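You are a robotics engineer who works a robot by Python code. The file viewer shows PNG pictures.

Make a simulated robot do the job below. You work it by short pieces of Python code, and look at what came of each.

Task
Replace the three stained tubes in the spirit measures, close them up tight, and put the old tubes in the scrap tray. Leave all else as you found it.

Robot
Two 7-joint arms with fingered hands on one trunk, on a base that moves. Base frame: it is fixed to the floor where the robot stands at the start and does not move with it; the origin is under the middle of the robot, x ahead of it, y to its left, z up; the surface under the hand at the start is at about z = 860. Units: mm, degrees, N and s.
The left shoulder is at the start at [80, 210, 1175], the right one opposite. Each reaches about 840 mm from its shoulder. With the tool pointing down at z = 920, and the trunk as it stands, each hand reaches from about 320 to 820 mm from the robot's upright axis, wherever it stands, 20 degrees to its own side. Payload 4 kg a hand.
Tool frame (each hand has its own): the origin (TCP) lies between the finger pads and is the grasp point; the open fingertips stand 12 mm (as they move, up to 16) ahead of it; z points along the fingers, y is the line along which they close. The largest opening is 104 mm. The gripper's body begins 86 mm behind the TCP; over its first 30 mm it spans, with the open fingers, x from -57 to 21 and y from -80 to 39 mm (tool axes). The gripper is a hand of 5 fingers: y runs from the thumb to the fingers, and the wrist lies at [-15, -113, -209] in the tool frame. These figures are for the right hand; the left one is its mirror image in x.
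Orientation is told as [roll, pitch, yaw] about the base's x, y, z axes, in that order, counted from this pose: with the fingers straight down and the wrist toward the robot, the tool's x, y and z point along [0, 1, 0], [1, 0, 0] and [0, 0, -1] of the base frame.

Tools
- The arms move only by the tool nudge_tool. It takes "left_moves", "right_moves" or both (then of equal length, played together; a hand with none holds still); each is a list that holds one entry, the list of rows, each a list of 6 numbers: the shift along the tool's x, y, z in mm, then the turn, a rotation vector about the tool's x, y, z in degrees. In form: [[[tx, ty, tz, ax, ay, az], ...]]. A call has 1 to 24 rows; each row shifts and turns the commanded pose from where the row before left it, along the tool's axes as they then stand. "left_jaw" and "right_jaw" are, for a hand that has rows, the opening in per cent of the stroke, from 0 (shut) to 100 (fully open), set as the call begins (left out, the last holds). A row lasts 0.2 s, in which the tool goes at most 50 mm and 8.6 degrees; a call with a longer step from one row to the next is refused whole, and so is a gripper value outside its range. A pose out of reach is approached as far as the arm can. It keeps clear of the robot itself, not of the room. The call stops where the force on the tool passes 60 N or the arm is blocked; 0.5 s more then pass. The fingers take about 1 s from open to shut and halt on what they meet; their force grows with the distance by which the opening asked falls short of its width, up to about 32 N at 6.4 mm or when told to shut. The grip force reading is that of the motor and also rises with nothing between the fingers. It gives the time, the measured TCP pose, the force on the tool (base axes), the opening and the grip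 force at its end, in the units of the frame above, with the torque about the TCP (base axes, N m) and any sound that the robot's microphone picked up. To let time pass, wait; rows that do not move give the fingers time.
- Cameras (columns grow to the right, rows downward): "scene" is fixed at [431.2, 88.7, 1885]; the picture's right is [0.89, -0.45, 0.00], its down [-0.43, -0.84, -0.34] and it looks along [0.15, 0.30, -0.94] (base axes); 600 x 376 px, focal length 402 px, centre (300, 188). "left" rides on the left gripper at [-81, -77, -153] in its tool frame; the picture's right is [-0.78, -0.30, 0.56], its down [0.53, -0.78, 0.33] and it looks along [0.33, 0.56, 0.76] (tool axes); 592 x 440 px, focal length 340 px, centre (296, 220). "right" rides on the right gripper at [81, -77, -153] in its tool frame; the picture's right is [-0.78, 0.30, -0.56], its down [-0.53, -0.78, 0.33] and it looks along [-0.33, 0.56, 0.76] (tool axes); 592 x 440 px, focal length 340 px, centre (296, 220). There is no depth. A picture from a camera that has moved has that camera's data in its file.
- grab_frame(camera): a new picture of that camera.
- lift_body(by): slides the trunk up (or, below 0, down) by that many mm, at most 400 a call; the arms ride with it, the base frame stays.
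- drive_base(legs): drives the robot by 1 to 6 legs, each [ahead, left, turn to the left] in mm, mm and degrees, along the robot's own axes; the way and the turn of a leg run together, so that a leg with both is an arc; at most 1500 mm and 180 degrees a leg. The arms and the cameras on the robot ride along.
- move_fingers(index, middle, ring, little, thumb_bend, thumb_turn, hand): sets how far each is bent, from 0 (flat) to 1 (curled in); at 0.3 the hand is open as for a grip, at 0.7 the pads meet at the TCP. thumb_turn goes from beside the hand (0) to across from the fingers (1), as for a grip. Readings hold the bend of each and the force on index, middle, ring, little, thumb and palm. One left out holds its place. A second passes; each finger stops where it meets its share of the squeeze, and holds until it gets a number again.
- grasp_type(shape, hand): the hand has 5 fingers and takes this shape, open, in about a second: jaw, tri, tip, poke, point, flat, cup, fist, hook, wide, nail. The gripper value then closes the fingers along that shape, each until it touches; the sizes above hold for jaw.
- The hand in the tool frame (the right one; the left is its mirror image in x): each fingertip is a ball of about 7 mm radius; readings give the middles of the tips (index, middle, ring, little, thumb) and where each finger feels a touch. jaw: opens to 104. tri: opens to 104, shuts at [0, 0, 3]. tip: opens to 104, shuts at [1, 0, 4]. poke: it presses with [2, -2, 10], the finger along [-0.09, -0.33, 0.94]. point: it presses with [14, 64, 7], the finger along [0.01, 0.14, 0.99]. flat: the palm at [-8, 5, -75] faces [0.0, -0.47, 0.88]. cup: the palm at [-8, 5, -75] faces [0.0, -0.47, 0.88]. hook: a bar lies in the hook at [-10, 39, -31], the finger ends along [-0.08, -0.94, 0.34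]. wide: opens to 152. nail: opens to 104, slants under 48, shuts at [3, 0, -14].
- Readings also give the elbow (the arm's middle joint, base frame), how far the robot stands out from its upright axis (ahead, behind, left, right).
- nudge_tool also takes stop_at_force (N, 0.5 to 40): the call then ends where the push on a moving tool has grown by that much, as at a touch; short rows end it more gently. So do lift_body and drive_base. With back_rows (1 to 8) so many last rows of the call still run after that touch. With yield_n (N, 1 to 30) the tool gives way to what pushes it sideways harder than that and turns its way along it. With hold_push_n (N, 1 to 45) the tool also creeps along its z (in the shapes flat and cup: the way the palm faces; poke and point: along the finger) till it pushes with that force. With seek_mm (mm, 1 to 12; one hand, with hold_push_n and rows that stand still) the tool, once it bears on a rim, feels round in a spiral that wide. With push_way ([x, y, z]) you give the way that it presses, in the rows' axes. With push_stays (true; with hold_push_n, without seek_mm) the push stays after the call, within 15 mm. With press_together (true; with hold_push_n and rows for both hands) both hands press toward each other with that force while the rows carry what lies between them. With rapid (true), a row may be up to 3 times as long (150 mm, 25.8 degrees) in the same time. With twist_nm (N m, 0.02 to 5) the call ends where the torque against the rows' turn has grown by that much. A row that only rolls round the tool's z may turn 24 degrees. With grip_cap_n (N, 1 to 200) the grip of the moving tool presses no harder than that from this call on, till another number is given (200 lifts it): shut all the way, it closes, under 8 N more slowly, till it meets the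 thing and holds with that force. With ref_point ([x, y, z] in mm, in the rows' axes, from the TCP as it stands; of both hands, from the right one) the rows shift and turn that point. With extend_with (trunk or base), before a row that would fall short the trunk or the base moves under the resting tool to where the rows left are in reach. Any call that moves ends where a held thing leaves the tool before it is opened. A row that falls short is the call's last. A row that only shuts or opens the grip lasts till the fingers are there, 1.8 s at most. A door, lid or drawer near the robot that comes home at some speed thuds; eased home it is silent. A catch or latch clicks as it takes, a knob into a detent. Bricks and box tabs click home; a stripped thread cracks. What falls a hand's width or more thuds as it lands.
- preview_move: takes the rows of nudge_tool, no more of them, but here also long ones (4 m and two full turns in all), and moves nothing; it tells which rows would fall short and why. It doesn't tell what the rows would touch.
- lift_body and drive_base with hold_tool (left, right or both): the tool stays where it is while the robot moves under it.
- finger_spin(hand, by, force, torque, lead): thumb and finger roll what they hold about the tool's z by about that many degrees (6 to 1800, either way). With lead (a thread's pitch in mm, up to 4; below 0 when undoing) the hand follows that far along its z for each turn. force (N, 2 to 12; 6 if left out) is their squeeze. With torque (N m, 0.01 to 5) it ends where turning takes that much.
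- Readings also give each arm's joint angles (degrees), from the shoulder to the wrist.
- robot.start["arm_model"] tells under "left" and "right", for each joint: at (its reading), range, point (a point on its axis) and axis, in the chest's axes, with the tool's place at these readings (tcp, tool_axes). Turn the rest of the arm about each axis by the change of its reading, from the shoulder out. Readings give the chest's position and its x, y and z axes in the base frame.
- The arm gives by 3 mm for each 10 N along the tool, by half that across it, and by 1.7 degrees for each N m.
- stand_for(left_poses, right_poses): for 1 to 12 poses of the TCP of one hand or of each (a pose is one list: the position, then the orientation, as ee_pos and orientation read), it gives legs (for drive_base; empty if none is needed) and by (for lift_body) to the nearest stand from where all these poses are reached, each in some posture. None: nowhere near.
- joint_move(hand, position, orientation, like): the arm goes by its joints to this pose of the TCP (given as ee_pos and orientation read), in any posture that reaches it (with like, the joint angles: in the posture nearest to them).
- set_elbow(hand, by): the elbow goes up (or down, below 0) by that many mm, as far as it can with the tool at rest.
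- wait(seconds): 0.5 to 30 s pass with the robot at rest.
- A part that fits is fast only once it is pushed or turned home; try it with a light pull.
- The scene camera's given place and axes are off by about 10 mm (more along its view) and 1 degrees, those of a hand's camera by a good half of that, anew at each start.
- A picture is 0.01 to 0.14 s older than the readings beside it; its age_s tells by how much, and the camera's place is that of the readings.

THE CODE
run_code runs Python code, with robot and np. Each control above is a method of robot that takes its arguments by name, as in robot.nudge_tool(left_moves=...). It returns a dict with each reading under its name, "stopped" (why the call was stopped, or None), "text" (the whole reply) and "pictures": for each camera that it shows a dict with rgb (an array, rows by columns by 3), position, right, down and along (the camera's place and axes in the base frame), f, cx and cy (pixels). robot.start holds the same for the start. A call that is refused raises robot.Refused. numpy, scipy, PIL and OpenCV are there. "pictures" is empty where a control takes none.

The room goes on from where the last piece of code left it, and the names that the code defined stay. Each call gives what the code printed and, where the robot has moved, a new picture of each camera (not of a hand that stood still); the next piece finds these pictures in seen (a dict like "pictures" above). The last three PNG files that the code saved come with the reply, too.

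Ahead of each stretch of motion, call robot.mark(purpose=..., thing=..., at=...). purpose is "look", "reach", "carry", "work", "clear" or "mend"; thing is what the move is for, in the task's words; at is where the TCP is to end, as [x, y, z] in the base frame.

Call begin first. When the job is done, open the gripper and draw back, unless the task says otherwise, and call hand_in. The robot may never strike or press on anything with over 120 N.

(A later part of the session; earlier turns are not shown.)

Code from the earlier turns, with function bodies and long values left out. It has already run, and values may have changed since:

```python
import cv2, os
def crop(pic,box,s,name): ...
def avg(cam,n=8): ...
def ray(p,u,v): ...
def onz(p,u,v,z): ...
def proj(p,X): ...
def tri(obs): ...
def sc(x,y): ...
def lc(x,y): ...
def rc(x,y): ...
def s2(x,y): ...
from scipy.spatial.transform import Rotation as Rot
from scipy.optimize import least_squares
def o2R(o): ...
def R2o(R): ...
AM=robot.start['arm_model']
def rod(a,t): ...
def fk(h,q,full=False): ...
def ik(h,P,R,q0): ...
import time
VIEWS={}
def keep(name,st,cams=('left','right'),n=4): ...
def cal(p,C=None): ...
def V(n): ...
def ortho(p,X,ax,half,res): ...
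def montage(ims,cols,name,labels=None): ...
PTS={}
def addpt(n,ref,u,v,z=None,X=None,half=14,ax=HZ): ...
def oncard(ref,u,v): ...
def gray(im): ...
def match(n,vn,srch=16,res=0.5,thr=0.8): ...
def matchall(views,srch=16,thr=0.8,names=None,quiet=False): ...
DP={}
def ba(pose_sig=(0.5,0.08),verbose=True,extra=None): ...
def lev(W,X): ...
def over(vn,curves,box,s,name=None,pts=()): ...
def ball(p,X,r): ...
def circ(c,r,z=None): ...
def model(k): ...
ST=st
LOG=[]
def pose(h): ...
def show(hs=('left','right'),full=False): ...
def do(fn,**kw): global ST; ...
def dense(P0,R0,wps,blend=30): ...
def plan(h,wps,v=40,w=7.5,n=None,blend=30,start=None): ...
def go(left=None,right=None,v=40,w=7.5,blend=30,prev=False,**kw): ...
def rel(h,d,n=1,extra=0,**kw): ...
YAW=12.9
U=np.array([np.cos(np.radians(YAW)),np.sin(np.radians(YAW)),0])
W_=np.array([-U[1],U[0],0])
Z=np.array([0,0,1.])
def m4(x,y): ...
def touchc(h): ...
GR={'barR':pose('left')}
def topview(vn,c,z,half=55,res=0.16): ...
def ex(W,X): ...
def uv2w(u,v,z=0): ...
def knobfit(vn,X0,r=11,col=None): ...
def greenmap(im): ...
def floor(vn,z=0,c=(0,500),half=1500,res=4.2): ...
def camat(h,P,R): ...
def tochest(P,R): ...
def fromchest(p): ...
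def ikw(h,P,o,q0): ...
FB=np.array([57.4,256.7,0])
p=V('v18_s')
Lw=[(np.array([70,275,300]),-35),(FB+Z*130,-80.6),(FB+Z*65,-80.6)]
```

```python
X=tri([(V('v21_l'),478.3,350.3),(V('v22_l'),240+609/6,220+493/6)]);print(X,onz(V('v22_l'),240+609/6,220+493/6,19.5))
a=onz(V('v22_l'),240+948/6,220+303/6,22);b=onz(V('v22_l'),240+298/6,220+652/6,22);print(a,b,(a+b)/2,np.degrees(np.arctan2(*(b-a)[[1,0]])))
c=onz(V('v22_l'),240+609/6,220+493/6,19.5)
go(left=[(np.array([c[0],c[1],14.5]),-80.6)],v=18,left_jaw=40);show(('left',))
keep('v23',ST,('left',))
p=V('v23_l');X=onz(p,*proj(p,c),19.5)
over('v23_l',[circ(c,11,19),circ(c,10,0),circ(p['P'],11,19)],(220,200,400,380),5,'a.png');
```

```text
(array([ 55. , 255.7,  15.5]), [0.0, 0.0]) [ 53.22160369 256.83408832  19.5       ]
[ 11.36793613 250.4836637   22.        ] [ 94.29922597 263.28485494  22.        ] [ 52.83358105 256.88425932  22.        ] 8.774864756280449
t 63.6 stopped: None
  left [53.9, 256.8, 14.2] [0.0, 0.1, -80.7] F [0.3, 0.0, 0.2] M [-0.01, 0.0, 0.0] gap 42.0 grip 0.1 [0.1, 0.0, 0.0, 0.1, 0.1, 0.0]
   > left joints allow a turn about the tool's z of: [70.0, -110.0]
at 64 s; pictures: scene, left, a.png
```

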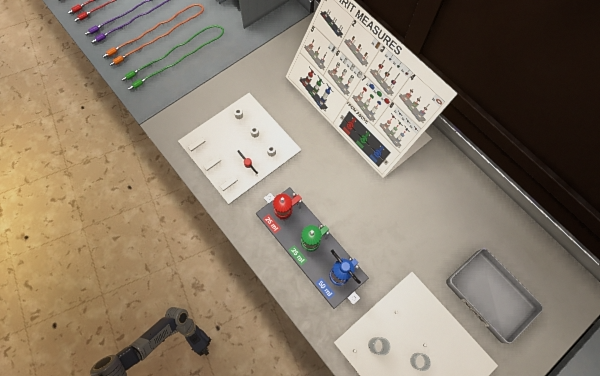

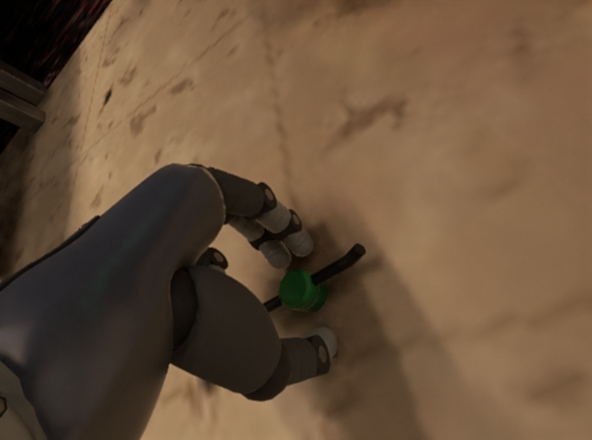

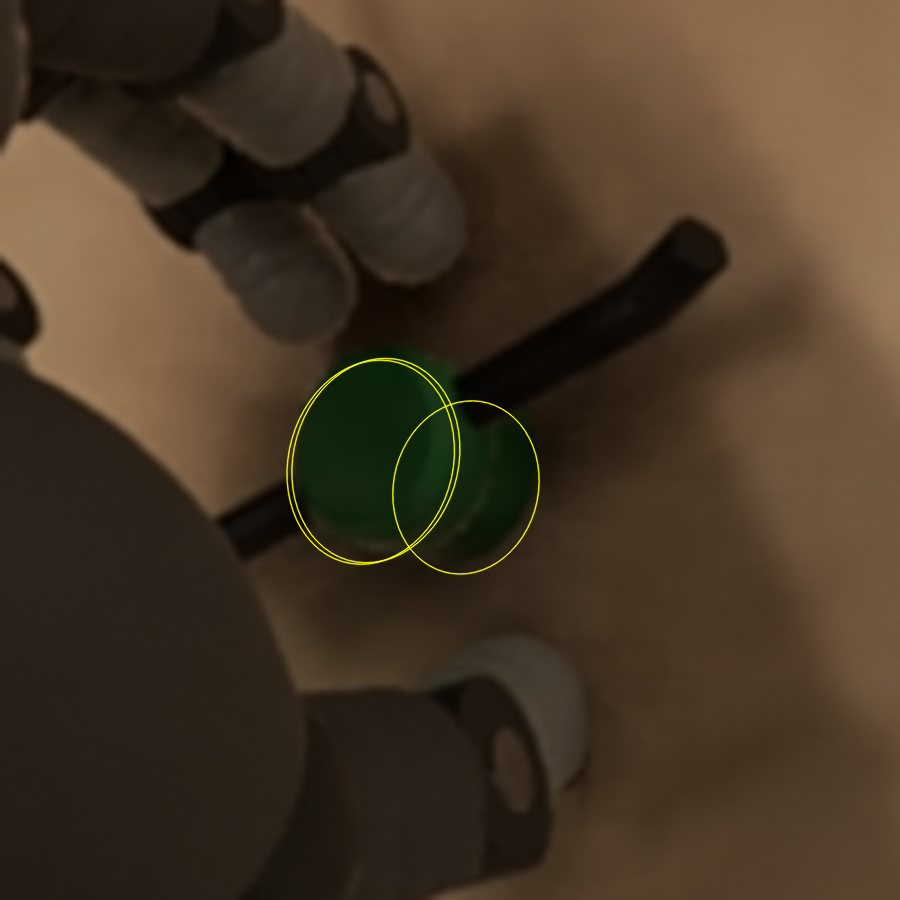

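```python
do('nudge_tool',left_moves=[[[0]*6]*3],left_jaw=0,grip_cap_n=8);show(('left',),True);print(touchc('left'))
keep('v24',ST,('left',))
P,R=pose('left')
go(left=[(P+Z*70,-80.6)],v=20);show(('left',),True);print(touchc('left'))
keep('v25',ST,('left',))
def bright(im,g=0.6): return (255*(im/255.)**g).astype(np.uint8)
montage([bright(over(v,[],(220,200,400,380),4)) for v in ('v24_l','v25_l')],2,'a.png')
```

```text
t 65.7 stopped: None
  left [53.8, 256.7, 14.2] [-0.1, 0.1, -80.6] F [-0.6, 0.1, -0.7] M [-0.03, -0.03, 0.01] gap 14.9 grip 8.3 [3.2, 3.7, 0.0, 0.1, 7.2, 0.1]
   tips [[-9.5, 10.8, 4.5], [9.4, 14.9, 3.9], [25.1, -6.8, -60.9], [36.2, -6.5, -66.2], [-0.1, -15.8, 2.6]] q [60.5, 32.8, -77.5, 36.0, 79.5, -69.6, -126.3] elb [-175.3, 273.2, 397.0]
   > left_mean force: [0.03, -0.07, 0.23]
   > left_touch: [[-5.6, 7.2, 4.2], [7.5, 9.4, 4.3], -, -, [0.2, -9.2, 3.2]]
   > right_mean force: [-0.07, -0.13, -0.03]
   > left joints allow a turn about the tool's z of: [70.0, -110.0]
(array([2.7, 0.2]), 16.2, array([ 56.5, 257. ,  14.2]))
t 67.2 stopped: None
  left [52.7, 257.7, 82.9] [0.2, -0.3, -80.6] F [-0.1, -0.5, -0.7] M [0.0, 0.01, 0.02] gap 14.8 grip 7.9 [3.3, 3.7, 0.1, 0.1, 7.2, 0.0]
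   tips [[-9.5, 10.8, 4.5], [9.4, 14.9, 3.9], [25.2, -5.1, -65.1], [37.2, -6.2, -69.5], [-0.1, -15.8, 2.6]] q [75.2, 33.6, -84.1, 57.2, 74.1, -78.0, -114.3] elb [-214.9, 277.7, 401.9]
   > left_touch: [[-5.9, 6.6, 4.2], [8.4, 10.1, 4.5], -, -, [0.4, -11.3, 3.0]]
   > left joints allow a turn about the tool's z of: [100.0, -60.0]
(array([2.7, 0.2]), 16.2, array([ 55.4, 258. ,  82.9]))
at 67 s; pictures: scene, left, a.png
```

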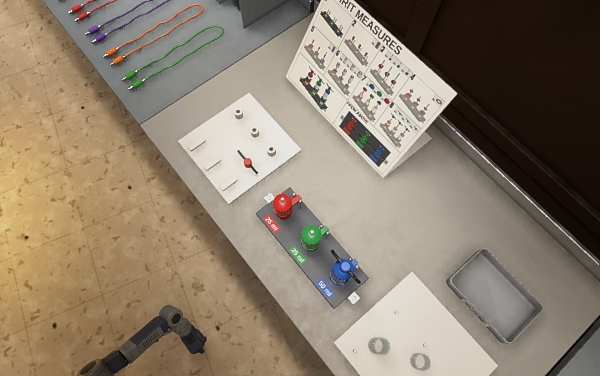

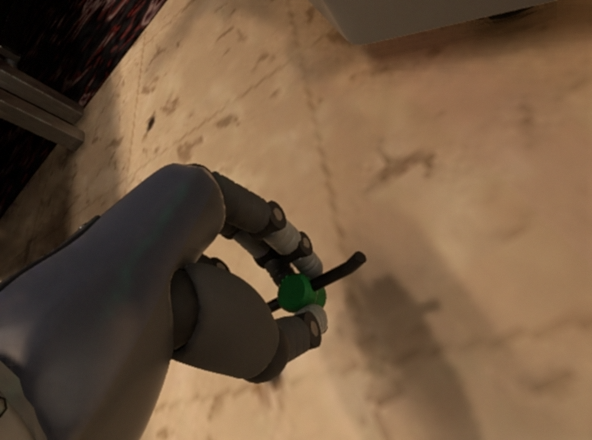

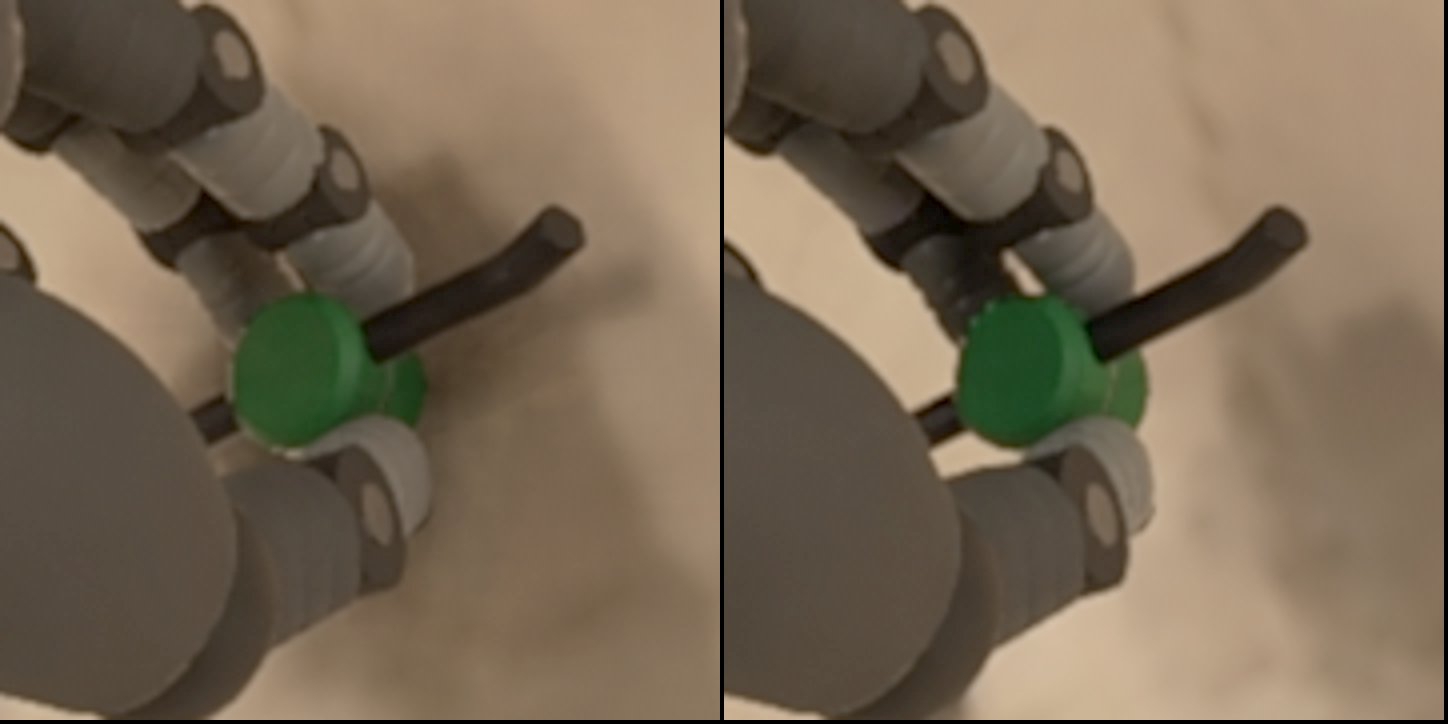

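```python
PG=uv2w(623,535)
Lw=[(np.array([70,300,200]),-60),(np.array([154,500,380]),YAW)]
t=robot.preview_move(left_moves=[plan('left',Lw,v=40,w=7.5)])['text'];print(t[:150])
assert t.startswith('every')
robot.mark(purpose='mend',thing='push bar of the 35 ml measure',at=[488,660,882])
go(left=Lw);show(('left',))
do('lift_body',by=400);print(ST['stopped'])
do('lift_body',by=float(1254.3-ST['chest position'][2]));show()
x,y,hd=ST['robot x, y, heading'];d=np.array([99-x,39.8-y]);c,s=np.cos(np.radians(hd)),np.sin(np.radians(hd))
leg=[float(c*d[0]+s*d[1]),float(-s*d[0]+c*d[1]),0];print(leg)
assert ST['left_finger_gap']>10
do('drive_base',legs=[leg]);show(full=True);print(ST['robot x, y, heading'],ST['chest position'])
keep('v26',ST)
```

```text
every row is in reach
left fingertips at the last pose, as now bent (base frame): [[168.0, 492.0, 377.0], [168.0, 511.0, 377.0], [145.0, 521.0, 446.0]
t 70.7 stopped: None
  left [156.6, 498.7, 381.9] [0.0, 0.1, 12.8] F [-0.5, 0.3, 0.2] M [0.03, 0.0, 0.0] gap 12.7 grip 8.4 [3.8, 3.3, 0.0, 0.0, 6.8, 0.1]
   > left_touch: [[-5.0, 6.6, 3.8], [7.7, 9.3, 3.5], -, -, [1.1, -11.0, 3.1]]
   > left joints allow a turn about the tool's z of: [80.0, -160.0]
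None
t 78.9 stopped: None
  left [156.2, 500.1, 983.4] [0.2, -0.1, 12.9] F [0.7, 0.2, 0.0] M [0.0, -0.03, 0.0] gap 12.7 grip 8.5 [3.0, 5.0, 0.0, 0.0, 6.9, 0.0]
  right [299.5, -271.9, 1048.7] [-0.2, -0.2, 23.0] F [0.4, -0.5, 0.1] M [0.02, 0.02, 0.0] gap 65.8 grip 0.0 [0.0, 0.0, 0.0, 0.0, 0.0, 0.0]
   > left_touch: [[-3.6, 7.4, 4.3], [8.6, 10.1, 3.8], -, -, [2.1, -10.6, 2.4]]
[357.9704375097879, 71.73887278910225, 0]
t 82.2 stopped: None
  left [489.8, 646.5, 984.3] [0.2, -0.2, 12.9] F [1.5, 0.5, -0.2] M [0.0, 0.02, -0.04] gap 14.4 grip 8.2 [2.2, 5.6, 0.0, 0.0, 7.4, 0.0]
   tips [[-8.4, 9.4, 4.2], [9.3, 15.2, 3.9], [25.0, -3.7, -64.8], [37.2, -6.2, -69.5], [0.6, -15.6, 1.7]] q [76.3, 59.0, -58.9, 75.9, 59.8, -71.7, -15.5] elb [118.1, 514.0, 1090.9]
  right [632.4, -125.9, 1050.2] [-0.2, -0.2, 23.0] F [0.0, -0.5, 0.4] M [0.01, 0.02, -0.03] gap 65.8 grip 0.1 [0.0, 0.0, 0.1, 0.0, 0.0, 0.1]
   tips [[6.2, 39.4, 3.7], [-10.7, 40.5, 3.8], [-26.5, 42.0, 0.2], [-41.4, 41.7, -11.6], [-0.2, -40.7, 3.0]] q [-34.1, 75.6, 78.5, 110.0, -42.6, -98.2, -75.5] elb [406.6, 75.8, 1177.2]
   > left_touch: [[-4.3, 5.4, 3.7], [7.5, 9.9, 3.0], -, -, [1.2, -9.6, 3.2]]
[96.3, 39.1, 12.3] [99.5, 40.7, 1254.6]
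at 82 s; pictures: scene, right, left
```

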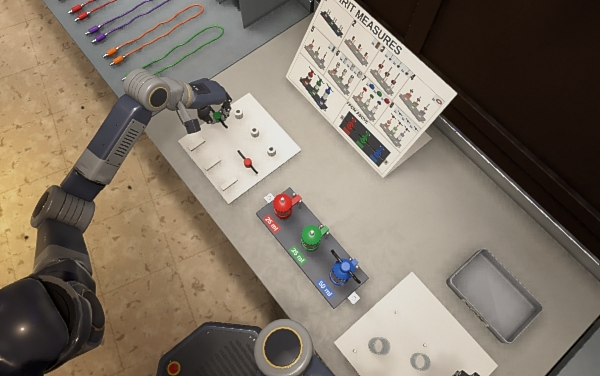

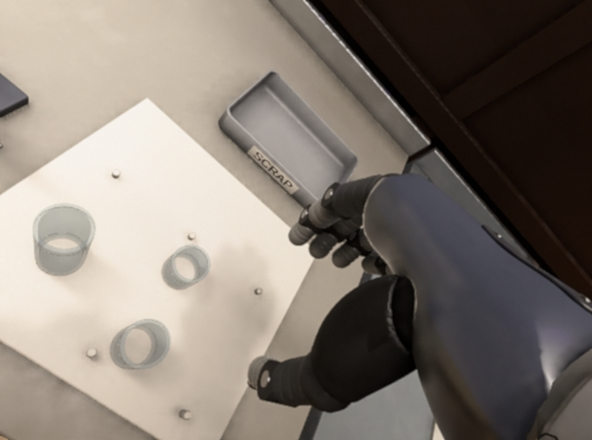

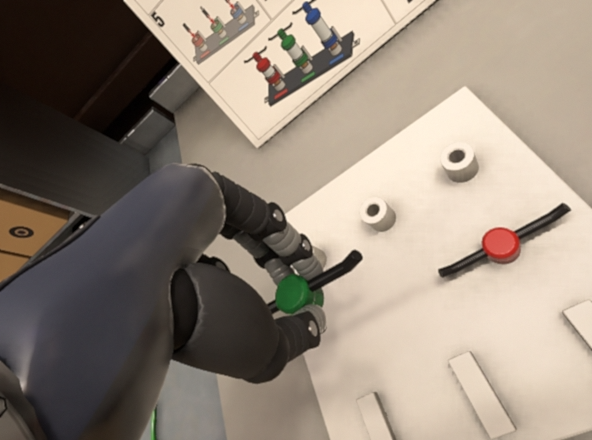

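```python
robot.mark(purpose='carry',thing='push bar of the 35 ml measure',at=list(PG+Z*882))
go(left=[(PG+Z*892,YAW)],v=30);show(('left',))
rel('left',[0,0,-16],n=6,stop_at_force=2);show(('left',),True)
GR['barG_park']=pose('left');print(touchc('left'))
keep('v27',ST,('left',))
robot.mark(purpose='clear',thing='push bar of the 35 ml measure',at=list(PG+Z*940))
do('nudge_tool',left_moves=[[[0]*6]*2],left_jaw=40);show(('left',))
keep('v28',ST,('left',))
montage([bright(over(v,[],(220,200,400,380),4),0.8) for v in ('v27_l','v28_l')],2,'a.png')
```

```text
t 84.2 stopped: None
  left [486.6, 659.8, 892.6] [0.0, 0.1, 13.0] F [-0.2, 0.1, 0.0] M [0.01, 0.04, 0.04] gap 14.5 grip 8.0 [2.0, 5.5, 0.0, 0.0, 7.4, 0.1]
   > left_touch: [[-4.8, 6.2, 4.0], [8.5, 10.3, 2.6], -, -, [1.6, -10.2, 2.7]]
   > left joints allow a turn about the tool's z of: [60.0, -150.0]
t 85.9 stopped: stopped in row 6 (left hand): the force on the tool changed by as much as was asked; the commanded pose now lies on the row's line, as far along as the tool got
  left [485.3, 660.2, 882.7] [0.1, 0.1, 13.0] F [-0.3, 0.2, 0.4] M [0.0, 0.01, 0.01] gap 15.0 grip 7.8 [2.2, 5.9, 0.1, 0.1, 7.3, 0.0]
   tips [[-8.4, 9.4, 4.2], [9.4, 15.6, 2.7], [25.0, -3.7, -64.8], [37.2, -6.2, -69.5], [0.6, -15.6, 1.7]] q [75.6, 50.6, -61.3, 65.3, 58.0, -60.0, -25.9] elb [117.2, 486.6, 1057.4]
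   > left_touch: [[-5.6, 5.7, 4.5], [8.2, 9.9, 2.4], -, -, [2.0, -10.3, 2.9]]
   > left joints allow a turn about the tool's z of: [60.0, -150.0]
   > stopped in row 6 (left hand): the force on the tool changed by as much as was asked; the commanded pose now lies on the row's line, as far along as the tool got
(array([4.8, 0. ]), 16.2, array([484.3, 664.9, 882.7]))
t 87.8 stopped: None
  left [485.2, 660.2, 882.8] [0.1, 0.1, 13.0] F [-0.4, 0.0, 1.2] M [-0.02, 0.02, -0.02] gap 42.2 grip 0.1 [0.0, 0.0, 0.0, 0.1, 0.1, 0.1]
   > left_mean force: [0.14, -0.02, 0.12]
   > right_mean force: [0.08, 0.17, -0.01]
   > left joints allow a turn about the tool's z of: [60.0, -150.0]
at 88 s; pictures: scene, left, a.png
```

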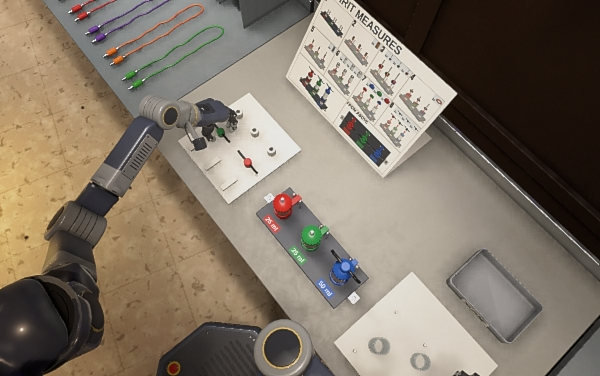

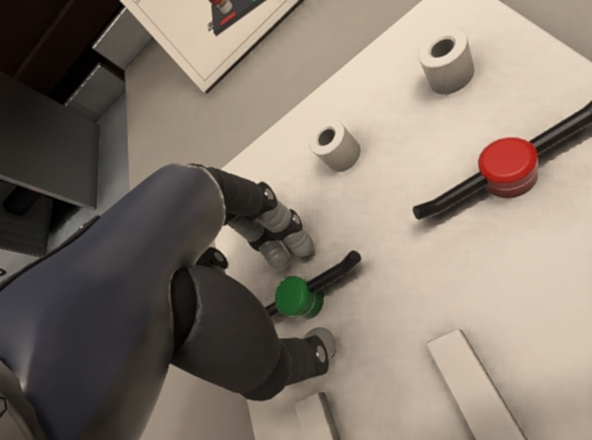

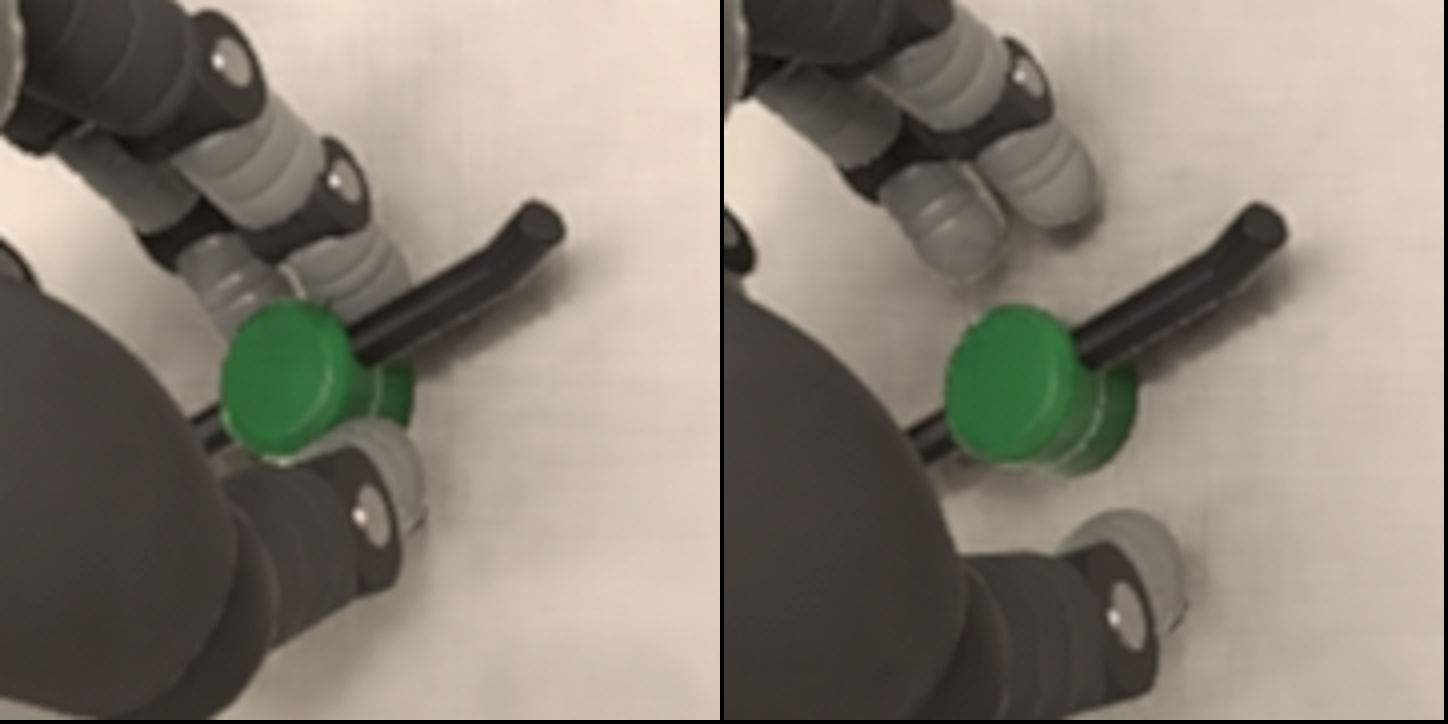

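```python
for v in ('v15_l','v16_l','v15_s','v16_s','v17_s','v18_s','v19_s','v16_r','v21_l','v22_l','v23_l','v24_l','v25_l','v27_l'):
    if v in VIEWS: OLD[v]=VIEWS.pop(v)
def V(n): return cal(VIEWS[n] if n in VIEWS else OLD[n])
addpt('rm3','v1_r',895.5-596,210,868,half=16)
addpt('rm4','v1_r',884-596,340,868,half=16)
addpt('p1','v14_r',113,175.5,872,half=7)
addpt('p2','v14_r',188.5,237.5,872,half=7)
addpt('p3','v14_r',255,292.5,872,half=7)
nn=[n for n in PTS if n not in('kR','kG','kB','p1','p2','p3','rm3','rm4')]
matchall(['v14_l','v14_r','v17_l','v19_l','v20_l','v20_r','v26_l','v26_r','v28_l'],srch=6,names=nn,thr=0.88)
matchall(['v0_r','v1_r','v2_r','v14_r','v20_r','v26_r','v0_s'],srch=6,names=['p1','p2','p3','rm3','rm4'],thr=0.8)
t=time.time();ba(extra=ex,pose_sig=(0.7,0.1));print(time.time()-t)
print({k:v.round(1).tolist() for k,v in DP.items()})
```

```text
lab25  v14_l:0.96 v17_l:0.97 v19_l:0.99 v20_l:0.92
lab35  v14_l:0.98 v19_l:0.98 v20_l:0.93
lab50  v14_l:0.96 v19_l:0.99 v20_l:0.93
tabL  v17_l:0.92 v19_l:0.97
tabR 
rm1  v14_l:0.96 v14_r:1.00 v20_r:0.98 v26_r:0.99
rm2  v20_r:0.95
lm2  v17_l:0.99 v20_l:0.96 v26_l:0.97
lm3  v17_l:0.95 v19_l:0.96
cR  v17_l:0.99 v19_l:0.98 v20_l:0.99
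cG  v17_l:0.97 v19_l:0.98 v20_l:0.97
cB  v14_l:0.96 v17_l:0.99 v19_l:0.98
c7 
c1  v14_l:1.00 v17_l:1.00
cS  v17_l:0.99
c7b  v17_l:0.99 v19_l:0.99 v20_l:0.98
lab25a  v14_l:0.96 v17_l:0.96 v19_l:0.98 v20_l:0.90
lab25b  v14_l:0.96 v17_l:0.97 v19_l:0.99 v20_l:0.91
lab35a  v14_l:0.97 v17_l:0.94 v19_l:0.98 v20_l:0.91
lab35b  v14_l:0.98 v19_l:0.99 v20_l:0.91
lab50a  v14_l:0.94 v19_l:0.99 v20_l:0.90
lab50b  v14_l:0.96 v19_l:0.99
p1  v0_r:0.87 v1_r:0.84 v26_r:1.00 v0_s:0.81
p2  v0_r:0.82 v1_r:0.87 v26_r:0.98
p3  v0_r:0.84 v1_r:0.88 v26_r:0.92
rm3 
rm4 
left [-1.75 -5.5  -1.24 -0.1  -0.11  0.18] [0.6  0.61 0.74 0.08 0.08 0.08]
right [ 3.16 -6.83 -3.14  0.18  0.13  0.48] [1.02 0.95 1.11 0.13 0.15 0.11]
scene [ 1.75  1.66 14.36  0.89  0.32 -0.39] [2.94 3.06 1.54 0.17 0.17 0.09]
rms 0.12 []
lab25 [499.5 365.4 872. ] [0.6 0.6 0.8]
lab35 [522.9 263.  872. ] [0.6 0.6 0.8]
lab50 [546.  160.6 872. ] [0.7 0.7 0.8]
tabL [524.6 435.  865.2] [0.6 0.6 0.9]
tabR [599.1 110.  865.3] [0.8 0.7 0.9]
rm1 [758.3 101.3 867.7] [0.9 0.8 0.9]
rm2 [507.5  43.9 867.5] [0.8 0.8 0.8]
lm2 [663.2 521.1 867.6] [0.7 0.7 0.7]
lm3 [419.7 464.9 867.5] [0.6 0.6 0.9]
kR [ 538.1  374.1 1004.4] [0.6 0.6 0.8]
kG [ 562.2  272.  1018.2] [0.8 0.6 1.1]
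kB [ 585.8  170.5 1040.4] [1.2 0.9 1.9]
cR [807.  512.7 902.6] [1.  0.8 1. ]
cG [819.1 459.5 903.2] [1.  0.8 1. ]
cB [831.4 406.5 903.3] [1.  0.7 1. ]
c7 [ 873.9  510.5 1014.8] [1.5 0.9 1.2]
c1 [ 850.   725.9 1058.4] [1.2 1.2 1. ]
cS [ 877.5  753.5 1113.6] [3.5 2.8 1.5]
c7b [844.5 516.5 967.6] [1.2 0.8 1. ]
lab25a [496.1 379.1 871.9] [0.6 0.6 0.8]
lab25b [501.9 353.8 872. ] [0.6 0.6 0.8]
lab35a [519.7 276.8 871.9] [0.6 0.6 0.8]
lab35b [525.5 251.4 871.9] [0.6 0.6 0.8]
lab50a [542.8 174.  871.9] [0.7 0.6 0.9]
lab50b [548.5 148.7 872.1] [0.7 0.7 0.9]
p1 [673.5  37.6 867. ] [1.  0.8 1.5]
p2 [694.2 -55.3 868.3] [1.4 0.9 2.2]
p3 [ 713.5 -147.2  871.4] [2.  1.3 3.2]
8.034297704696655
{'v0_l': [-0.8, 0.8, -1.0, -0.1, -0.0, -0.0], 'v0_r': [0.6, -0.1, -0.3, -0.0, 0.1, 0.0], 'v1_l': [0.3, -0.1, 0.3, -0.0, 0.0, 0.0], 'v1_r': [0.0, 0.9, -0.2, -0.1, -0.0, -0.0], 'v2_l': [-0.6, -1.0, 1.1, -0.0, -0.0, -0.0], 'v2_r': [-0.4, -0.3, 0.5, 0.0, -0.0, 0.0], 'v3_l': [0.4, 0.4, 1.8, 0.1, 0.0, -0.0], 'v4_l': [-0.4, 0.2, -0.2, -0.0, -0.1, 0.0], 'v8_l': [0.3, 0.6, 0.0, -0.1, 0.0, 0.0], 'v10_l': [-0.2, 0.0, -1.2, 0.0, 0.0, -0.0], 'v11_l': [-0.2, -0.1, -0.0, 0.0, -0.0, -0.0], 'v13_l': [0.0, 0.2, -0.6, 0.0, -0.0, 0.0], 'v14_l': [0.3, -0.7, 0.1, 0.1, -0.0, 0.1], 'v14_r': [-0.6, -0.1, -0.1, 0.0, -0.1, -0.0], 'v17_l': [0.6, 0.3, -1.0, -0.0, 0.1, 0.1], 'v19_l': [0.3, -0.4, 0.4, -0.0, 0.0, 0.0], 'v20_l': [0.5, -0.2, 0.1, 0.0, 0.1, 0.0], 'v20_r': [0.1, -0.6, -0.1, 0.1, -0.0, 0.0], 'v26_l': [-0.7, -0.4, 0.2, 0.0, -0.1, -0.1], 'v26_r': [0.5, -0.1, 0.1, 0.0, 0.1, 0.0]}
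at 88 s; pictures: none, as the robot has not moved
```

```python
def edgefit(views,c0,H0,r0=18.5,z0=867.6):
    G={}
    for v in views:
        p=V(v);g=cv2.GaussianBlur(p['rgb'].astype(np.float32)[...,0],(0,0),0.6);G[v]=(p,g)
    from scipy.ndimage import map_coordinates
    from scipy.spatial import ConvexHull
    def sil(p,x):
        uv=np.vstack([proj(p,circ(x[:2],x[3],z0)),proj(p,circ(x[:2],x[3],z0+x[2]))]);h=ConvexHull(uv);q=uv[h.vertices]
        out=[]
        for a,b in zip(q,np.roll(q,-1,0)):
            L=np.linalg.norm(b-a);n=np.array([(b-a)[1],-(b-a)[0]])/L;k=max(1,int(L))
            for t in (np.arange(k)+.5)/k: out.append(np.r_[a+(b-a)*t,n,L/k])
        return np.array(out)
    def sc_(x):
        s=0
        for v,(p,g) in G.items():
            o=sil(p,x);f=lambda q:map_coordinates(g,[q[:,1]-.5,q[:,0]-.5],order=1,mode='nearest')
            d=np.clip(f(o[:,:2]+o[:,2:4]*.8)-f(o[:,:2]-o[:,2:4]*.8),-10,35);s+=(d*o[:,4]).sum()/o[:,4].sum()
        return -s
    from scipy.optimize import minimize
    best=None
    for k in range(4):
        x0=np.r_[c0,H0,r0]+np.random.randn(4)*[1.5,1.5,2,.3]*(k>0)
        r=minimize(sc_,x0,method='Nelder-Mead',options=dict(initial_simplex=np.vstack([x0,x0+np.diag([2,2,3,1])]),xatol=.05,fatol=.01))
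        if best is None or r.fun<best.fun: best=r
    return best.x.round(1),round(best.fun,1)
TB={}
for n,uv,H in (('B',(57,252),75),('R',(177,273),42),('G',(129,349),55)):
    c=onz(V('v14_r'),*uv,867.6)
    TB[n],s=edgefit(['v0_r','v1_r','v14_r','v26_r','v20_r'],c[:2],H);print(n,c.round(),TB[n],s)
cur=[circ(x[:2],x[3],867.6+h) for x in TB.values() for h in (0,x[2])]
montage([over('v26_r',cur,(20,190,230,390),3.4),over('v20_r',cur,(190,30,350,180),4.46),over('v0_r',cur,(160,190,310,320),4.76),over('v0_s',cur,(355,320,440,376),8.4)],2,'a.png')
```

```text
B [594.  -2. 868.] [592.6  -6.   68.8  17.9] -112.8
R [662. -78. 868.] [662.1 -78.4  32.   18. ] -127.7
G [ 588. -105.  868.] [ 588.5 -105.4   47.    18.2] -119.5
at 88 s; pictures: a.png
```

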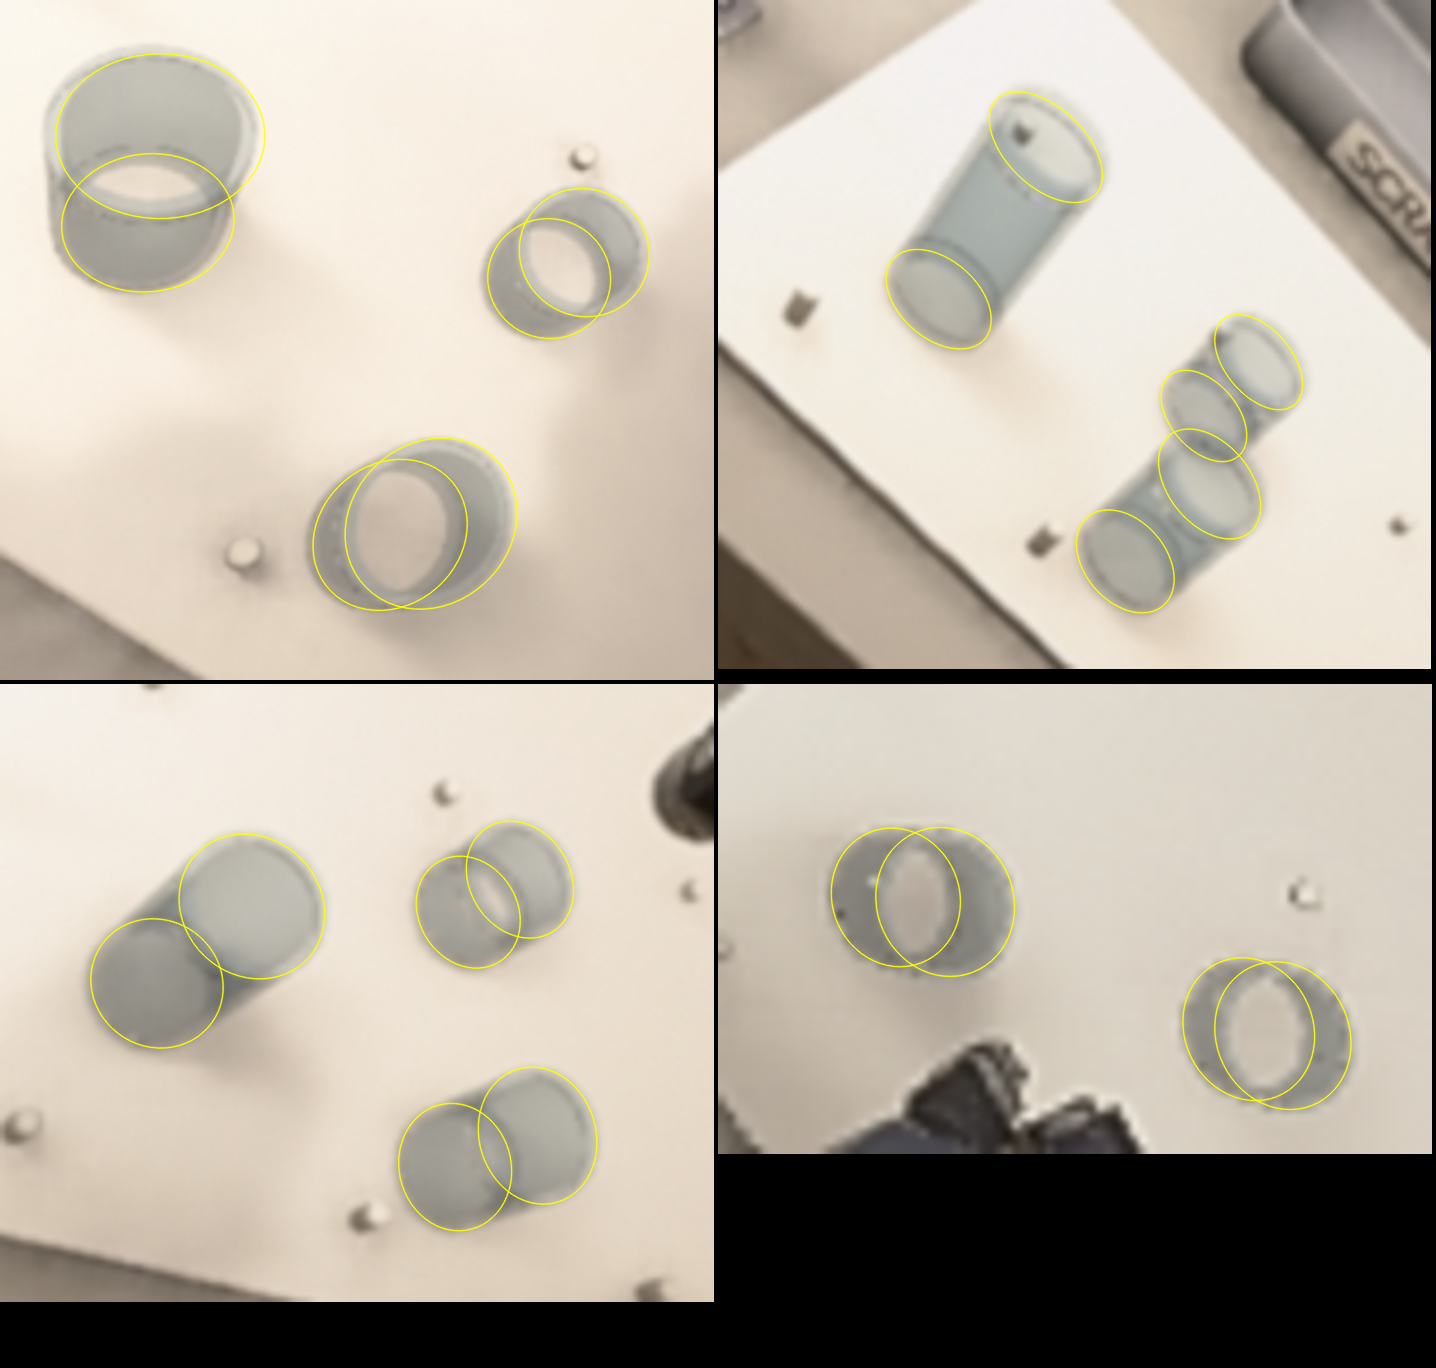

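```python
kB=PTS['kB']['X'].copy()
kb2=onz(V('v14_l'),420+(961-708)/4.4,135+177/4.4,1040.3);print(kB,kb2)
OS=np.array([75,0,-17.]);RS=o2R(OS);HP=np.array([kB[0],kB[1],972.])
qn=np.array(ST['right_joint angles'])
for P1 in (HP,HP-RS[:,2]*70,HP-RS[:,2]*110+Z*50):
    for q0 in (qn,[10,30,0,100,-60,-30,0],[30,40,-40,100,-30,-40,30]):
        print(P1.round(),ikw('right',P1,OS,q0))
Rw=[(np.array([545,-30,1075]),np.array([45,0,0])),(HP-RS[:,2]*75+Z*8,OS)]
print(robot.preview_move(right_moves=[plan('right',Rw)])['text'])
for h in ('left','right'): print(np.array(AM[h]['axis']).round(2))
```

```text
[ 585.79381268  170.51607874 1040.44962846] [ 585.81560751  169.82607719 1040.3       ]
[586. 171. 972.] (array([-63. ,  84.7, 146. , 101.4,  28.3, -71.9, -60.6]), np.float64(0.0), array([ 285.,  144., 1244.]))
[586. 171. 972.] (array([  1. ,  -5.4, -24.8, 101.4,  -5.5, -18.4,  84.1]), np.float64(0.0), array([ 177., -167.,  958.]))
[586. 171. 972.] (array([ 28.2,  -7.8, -48.7, 101.4,   2.9, -18.3,  71.9]), np.float64(0.0), array([ 165., -149.,  960.]))
[566. 106. 990.] (array([-59.5,  83.2, 146. , 112.5,  25.3, -85.2, -54.9]), np.float64(0.0), array([ 303.,  139., 1236.]))
[566. 106. 990.] (array([ -2. , -15.2, -10.2, 112.5,  26.7, -22.3,  51.1]), np.float64(0.0), array([ 128., -177.,  971.]))
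[566. 106. 990.] (array([ 18.2, -17. , -25.7, 112.5,  34.2, -25.3,  38.6]), np.float64(0.0), array([ 116., -148.,  973.]))
[ 555.   69. 1050.] (array([-49. ,  95.6, 146. , 125.5,  11.6, -95.7, -59.4]), np.float64(0.0), array([ 353.,  117., 1301.]))
[ 555.   69. 1050.] (array([  4.1, -16.5,  -8. , 125.5,  31.1, -36.6,  48.6]), np.float64(0.0), array([ 119., -167.,  973.]))
[ 555.   69. 1050.] (array([ 26.2, -18.5, -25.5, 125.5,  34.8, -40.4,  39.4]), np.float64(0.0), array([ 110., -131.,  976.]))
every row is in reach
right fingertips at the last pose, as now bent (base frame): [[604.0, 94.0, 1004.0], [604.0, 90.0, 987.0], [602.0, 82.0, 973.0], [598.0, 67.0, 961.0], [526.0, 116.0, 998.0]]
[[-0.   -0.    1.  ]
 [ 0.95 -0.3   0.  ]
 [-0.28 -0.88  0.38]
 [ 0.75 -0.44 -0.48]
 [-0.44  0.2  -0.87]
 [-0.17 -0.98 -0.13]
 [-0.6  -0.    0.8 ]]
[[ 0.    0.   -1.  ]
 [ 0.77 -0.64  0.  ]
 [ 0.61  0.73 -0.3 ]
 [ 0.61 -0.68 -0.41]
 [ 0.45 -0.12  0.88]
 [-0.11 -0.99 -0.08]
 [ 0.6   0.   -0.8 ]]
at 88 s; pictures: scene
```

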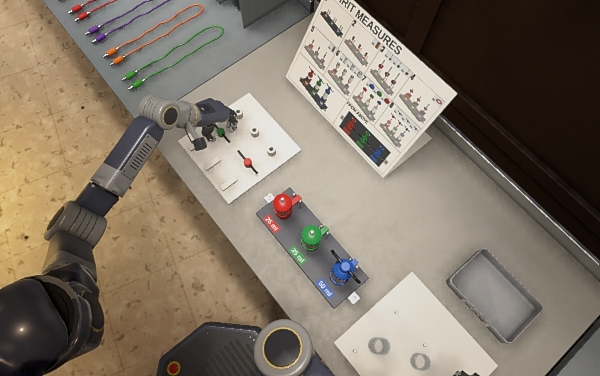

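```python
P1=HP-RS[:,2]*125+Z*35
for seed in ([20,5,-30,120,10,-35,70],[35,15,-50,120,-10,-35,90]):
    q1,e,el=ikw('right',P1,OS,seed);print(P1.round(),q1,e,el)
    for t in np.linspace(0,1,9):
        q=qn+(q1-qn)*t;p,r,pts=fk('right',q,True)
        print('  ',fromchest(p).round(),R2o(np.array(ST['chest axes']).T@r).round(),'wrist',fromchest(pts[5]).round(),'elb',fromchest(pts[3]).round())
```

```text
[ 550.   55. 1039.] [ 13.1 -19.7 -11.3 125.   40.6 -37.6  37.2] 0.0 [ 101. -152.  979.]
   [ 630. -127. 1050.] [-0. -0. 23.] wrist [ 531. -185. 1259.] elb [ 405.   75. 1176.]
   [ 666. -193. 1077.] [-9. -9.  9.] wrist [ 520. -197. 1266.] elb [ 410.   38. 1115.]
   [ 691. -223. 1108.] [-13. -20.   2.] wrist [ 512. -196. 1263.] elb [ 399.   -5. 1060.]
   [ 707. -215. 1125.] [-12. -30.   1.] wrist [ 504. -187. 1248.] elb [ 373.  -49. 1015.]
   [ 711. -177. 1119.] [ -5. -37.   0.] wrist [ 495. -175. 1220.] elb [332. -90. 982.]
   [ 696. -120. 1093.] [ 10. -38.  -2.] wrist [ 480. -162. 1184.] elb [ 281. -123.  961.]
   [ 659.  -56. 1059.] [ 31. -32.  -8.] wrist [ 456. -147. 1144.] elb [ 222. -145.  954.]
   [ 606.    5. 1037.] [ 53. -19. -14.] wrist [ 422. -130. 1107.] elb [ 161. -155.  961.]
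   [ 551.   55. 1040.] [ 75.  -0. -17.] wrist [ 382. -109. 1079.] elb [ 102. -152.  979.]
[ 550.   55. 1039.] [ 22.1 -20.5 -18.1 125.   41.9 -39.7  33.4] 0.0 [  99. -135.  981.]
   [ 630. -127. 1050.] [-0. -0. 23.] wrist [ 531. -185. 1259.] elb [ 405.   75. 1176.]
   [ 667. -199. 1081.] [-10.  -9.   9.] wrist [ 520. -201. 1269.] elb [ 413.   34. 1114.]
   [ 690. -234. 1113.] [-15. -20.   3.] wrist [ 511. -202. 1267.] elb [ 404.  -13. 1059.]
   [ 706. -228. 1129.] [-15. -30.   2.] wrist [ 503. -194. 1251.] elb [ 377.  -59. 1014.]
   [ 709. -191. 1119.] [ -8. -36.   2.] wrist [ 494. -183. 1222.] elb [ 335. -100.  981.]
   [ 694. -134. 1086.] [  6. -37.  -0.] wrist [ 479. -170. 1183.] elb [ 280. -131.  961.]
   [ 656.  -67. 1048.] [ 28. -31.  -7.] wrist [ 455. -155. 1142.] elb [ 219. -147.  954.]
   [ 6.030e+02 -1.000e+00  1.029e+03] [ 51. -19. -13.] wrist [ 421. -135. 1104.] elb [ 157. -149.  961.]
   [ 551.   55. 1040.] [ 75.  -0. -17.] wrist [ 382. -109. 1079.] elb [  99. -135.  981.]
at 88 s; pictures: none, as the robot has not moved
```

```python
EST={}
def _meas(h): return np.array(ST[h+'_ee_pos'],float),o2R(ST[h+'_orientation'])
def pose(h): return EST[h] if h in EST else _meas(h)
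def do(fn,**kw):
    global ST
    pred={}
    if fn=='nudge_tool' and not any(k in kw for k in ('hold_push_n','yield_n','seek_mm','extend_with')):
        for h in ('left','right'):
            P,R=pose(h);P=P.copy();rp=np.array(kw.get('ref_point',[0,0,0]),float)
            for r in kw.get(h+'_moves',[[]])[0]:
                Q=P+R@rp+R@np.array(r[:3]);R=R@Rot.from_rotvec(np.radians(r[3:])).as_matrix();P=Q-R@rp
            pred[h]=(P,R)
    elif fn in ('grasp_type','move_fingers','wait'): pred={h:pose(h) for h in ('left','right')}
    ST=getattr(robot,fn)(**kw);LOG.append((fn,kw,{k:v for k,v in ST.items() if k!='pictures'}))
    for h in ('left','right'):
        Pm,Rm=_meas(h)
        moved=(h+'_moves') in kw
        if h in pred and (not ST['stopped'] or not moved) and np.linalg.norm(pred[h][0]-Pm)<3.5 and 'out of reach' not in ST['text']:
            g=0.35 if moved and np.linalg.norm(pose(h)[0]-pred[h][0])>0.5 else 0.05
            P,R=pred[h];EST[h]=(P+g*(Pm-P),R@Rot.from_rotvec(g*Rot.from_matrix(R.T@Rm).as_rotvec()).as_matrix())
        else: EST[h]=(Pm,Rm)
    return ST
def keep(name,st,cams=('left','right'),n=3):
    for c in cams:
        p=avg(c,n)
        if c!='scene':
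            p['P']=np.array(st[c+'_ee_pos'],float);p['R']=o2R(st[c+'_orientation']);p['Pe'],p['Re']=pose(c)
            p['tips']=np.array(st[c+'_fingertips'])
        p['cam']=c;OLD[name+'_'+c[0]]=p
def VE(n):
    p=V(n)
    if 'Pe' not in p: return p
    D=p['Re']@p['R'].T;q=dict(p);q['position']=p['Pe']+D@(p['position']-p['P'])
    for k in ('right','down','along'): q[k]=D@p[k]
    q['P'],q['R']=p['Pe'],p['Re'];return q
kB=np.array([585.8,170.2,1040.3]);HP=np.array([585.8,170.2,972.])
robot.mark(purpose='reach',thing='50 ml measure, to hold it down',at=list(HP))
do('grasp_type',shape='tri',hand='right')
q1,e,el=ikw('right',P1,OS,[5,-12,-5,125,35,-37,45]);print(q1,el)
do('joint_move',hand='right',position=[float(a) for a in P1],orientation=[float(a) for a in OS],like=[float(a) for a in q1]);show(('right',),True)
P,R=pose('left')
Lw=[(P+Z*70,YAW),(np.array([520,470,1060]),YAW),(kB+Z*50+W_*60,YAW),(kB+Z*25,YAW)]
Rw=[(HP-RS[:,2]*45,OS)]
go(left=Lw,right=Rw,prev=True)
```

```text
[  3.6 -19.3  -4.  125.   38.9 -35.6  41.3] [ 105. -169.  978.]
Traceback (most recent call last):
  File "code52", line 40, in <module>
    do('joint_move',hand='right',position=[float(a) for a in P1],orientation=[float(a) for a in OS],like=[float(a) for a in q1]);show(('right',),True)
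    ~~^^^^^^^^^^^^^^^^^^^^^^^^^^^^^^^^^^^^^^^^^^^^^^^^^^^^^^^^^^^^^^^^^^^^^^^^^^^^^^^^^^^^^^^^^^^^^^^^^^^^^^^^^^^^^^^^^^^^^^^^^^
  File "code52", line 14, in do
    ST=getattr(robot,fn)(**kw);LOG.append((fn,kw,{k:v for k,v in ST.items() if k!='pictures'}))
Refused: it found no way there; nothing moved
at 89 s; pictures: scene, right
```

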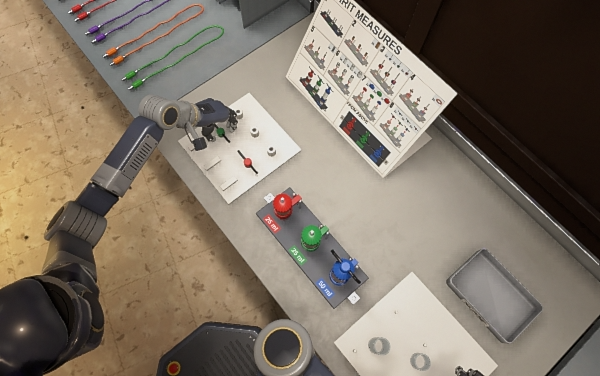

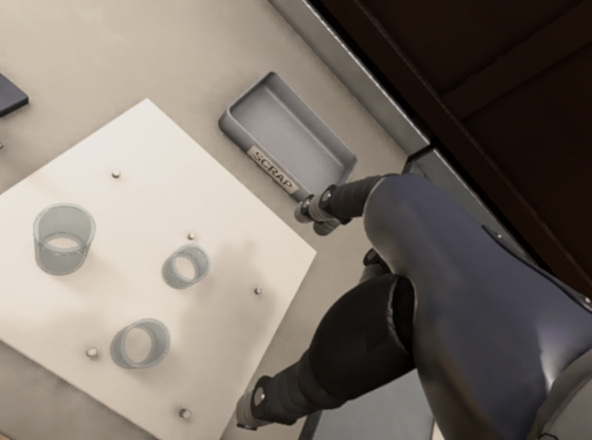

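```python
def ike(h,P,o,el,q0):
    Pc,Rc=tochest(P,o2R(o) if np.ndim(o)==1 else o);rg=np.array(AM[h]['range']);el=np.array(el,float)
    def f(q):
        p,r,pts=fk(h,q,True);return np.r_[p-Pc,Rot.from_matrix(r@Rc.T).as_rotvec()*300,(pts[3]-el)*0.02,(q-q0)*0.002]
    s=least_squares(f,np.clip(q0,rg[:,0]+2,rg[:,1]-2),bounds=(rg[:,0]+1,rg[:,1]-1),max_nfev=80)
    return s.x.round(1),round(np.linalg.norm(s.fun[:6]),1),fk(h,s.x,True)[2][3].round()
for P_ in (P1,HP-RS[:,2]*90+Z*25,HP):
  for el in ([0,-250,-280],[50,-330,-250],[100,-420,-200]):
    print(P_.round(),el,ike('right',P_,OS,el,np.array([10,10,-30,110,10,-35,70.])))
```

```text
[ 550.   55. 1039.] [0, -250, -280] (array([-23. , -20.3,  16.4, 125. ,  32.3, -30.3,  54.8]), np.float64(0.0), array([ -37., -254., -275.]))
[ 550.   55. 1039.] [50, -330, -250] (array([-64.3, -31.1,  43.4, 125. ,   3.9, -23.6,  98.1]), np.float64(0.0), array([  -7., -356., -250.]))
[ 550.   55. 1039.] [100, -420, -200] (array([-90.3, -49.5,  50.6, 125. , -32.4, -30.3, 152.5]), np.float64(0.0), array([  64., -448., -186.]))
[ 560.   87. 1020.] [0, -250, -280] (array([-26.5, -16.6,  12.7, 119.2,  20.3, -26. ,  64.3]), np.float64(0.0), array([ -17., -254., -282.]))
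[ 560.   87. 1020.] [50, -330, -250] (array([-73.8, -27. ,  45.5, 119.2, -11.3, -24.3, 111.6]), np.float64(0.0), array([  23., -350., -261.]))
[ 560.   87. 1020.] [100, -420, -200] (array([-99.1, -44.6,  52.9, 119.2, -36.2, -34. , 154.9]), np.float64(0.0), array([  97., -430., -206.]))
[586. 170. 972.] [0, -250, -280] (array([-24. ,  -4.9,  -1.7, 101.4, -10.3, -18.7,  91.1]), np.float64(0.0), array([  37., -231., -297.]))
[586. 170. 972.] [50, -330, -250] (array([-106. ,  -16.6,   65.8,  101.4,  -35.2,  -25.5,  132.5]), np.float64(0.0), array([  86., -307., -285.]))
[586. 170. 972.] [100, -420, -200] (array([-106. ,  -16.7,   65.8,  101.4,  -35.3,  -25.6,  132.7]), np.float64(0.1), array([  86., -307., -285.]))
at 89 s; pictures: none, as the robot has not moved
```

```python
q1,e,el=ike('right',P1,OS,[0,-295,-270],np.array([-40,-22,28,125,22,-26,70.]));print(q1,e,el)
zs=[]
for t in np.linspace(0,1,9):
    q=qn+(q1-qn)*t;p,r,pts=fk('right',q,True);zs.append(fromchest(p)[2])
    print('  ',fromchest(p).round(),'wrist',fromchest(pts[5]).round(),'elb',fromchest(pts[3]).round())
assert min(zs)>1000
do('joint_move',hand='right',position=[float(a) for a in P1],orientation=[float(a) for a in OS],like=[float(a) for a in q1]);show(('right',),True)
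P,R=pose('left')
Lw=[(P+Z*70,YAW),(np.array([520,470,1060]),YAW),(kB+Z*50+W_*60,YAW),(kB+Z*25,YAW)]
Rw=[(HP-RS[:,2]*45,OS)]
go(left=Lw,right=Rw,prev=True)
```

```text
[-45.1 -24.1  32.1 125.   21.9 -26.1  71.9] 0.0 [ -27. -302. -267.]
   [ 630. -127. 1050.] wrist [ 531. -185. 1259.] elb [ 405.   75. 1176.]
   [ 653. -153. 1045.] wrist [ 523. -171. 1244.] elb [ 384.   61. 1114.]
   [ 676. -160. 1052.] wrist [ 514. -155. 1227.] elb [ 354.   35. 1059.]
   [ 692. -145. 1063.] wrist [ 503. -139. 1207.] elb [ 320.   -0. 1013.]
   [ 697. -110. 1071.] wrist [ 488. -123. 1184.] elb [282. -44. 980.]
   [ 685.  -61. 1072.] wrist [ 468. -111. 1158.] elb [242. -95. 960.]
   [ 653.  -10. 1064.] wrist [ 444. -104. 1130.] elb [ 204. -150.  955.]
   [ 606.   31. 1052.] wrist [ 415. -103. 1103.] elb [ 169. -206.  964.]
   [ 550.   55. 1040.] wrist [ 382. -109. 1079.] elb [ 138. -260.  988.]
Traceback (most recent call last):
  File "code54", line 7, in <module>
    do('joint_move',hand='right',position=[float(a) for a in P1],orientation=[float(a) for a in OS],like=[float(a) for a in q1]);show(('right',),True)
    ~~^^^^^^^^^^^^^^^^^^^^^^^^^^^^^^^^^^^^^^^^^^^^^^^^^^^^^^^^^^^^^^^^^^^^^^^^^^^^^^^^^^^^^^^^^^^^^^^^^^^^^^^^^^^^^^^^^^^^^^^^^^
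  File "code52", line 14, in do
    ST=getattr(robot,fn)(**kw);LOG.append((fn,kw,{k:v for k,v in ST.items() if k!='pictures'}))
Refused: it found no way there; nothing moved
at 89 s; pictures: scene
```

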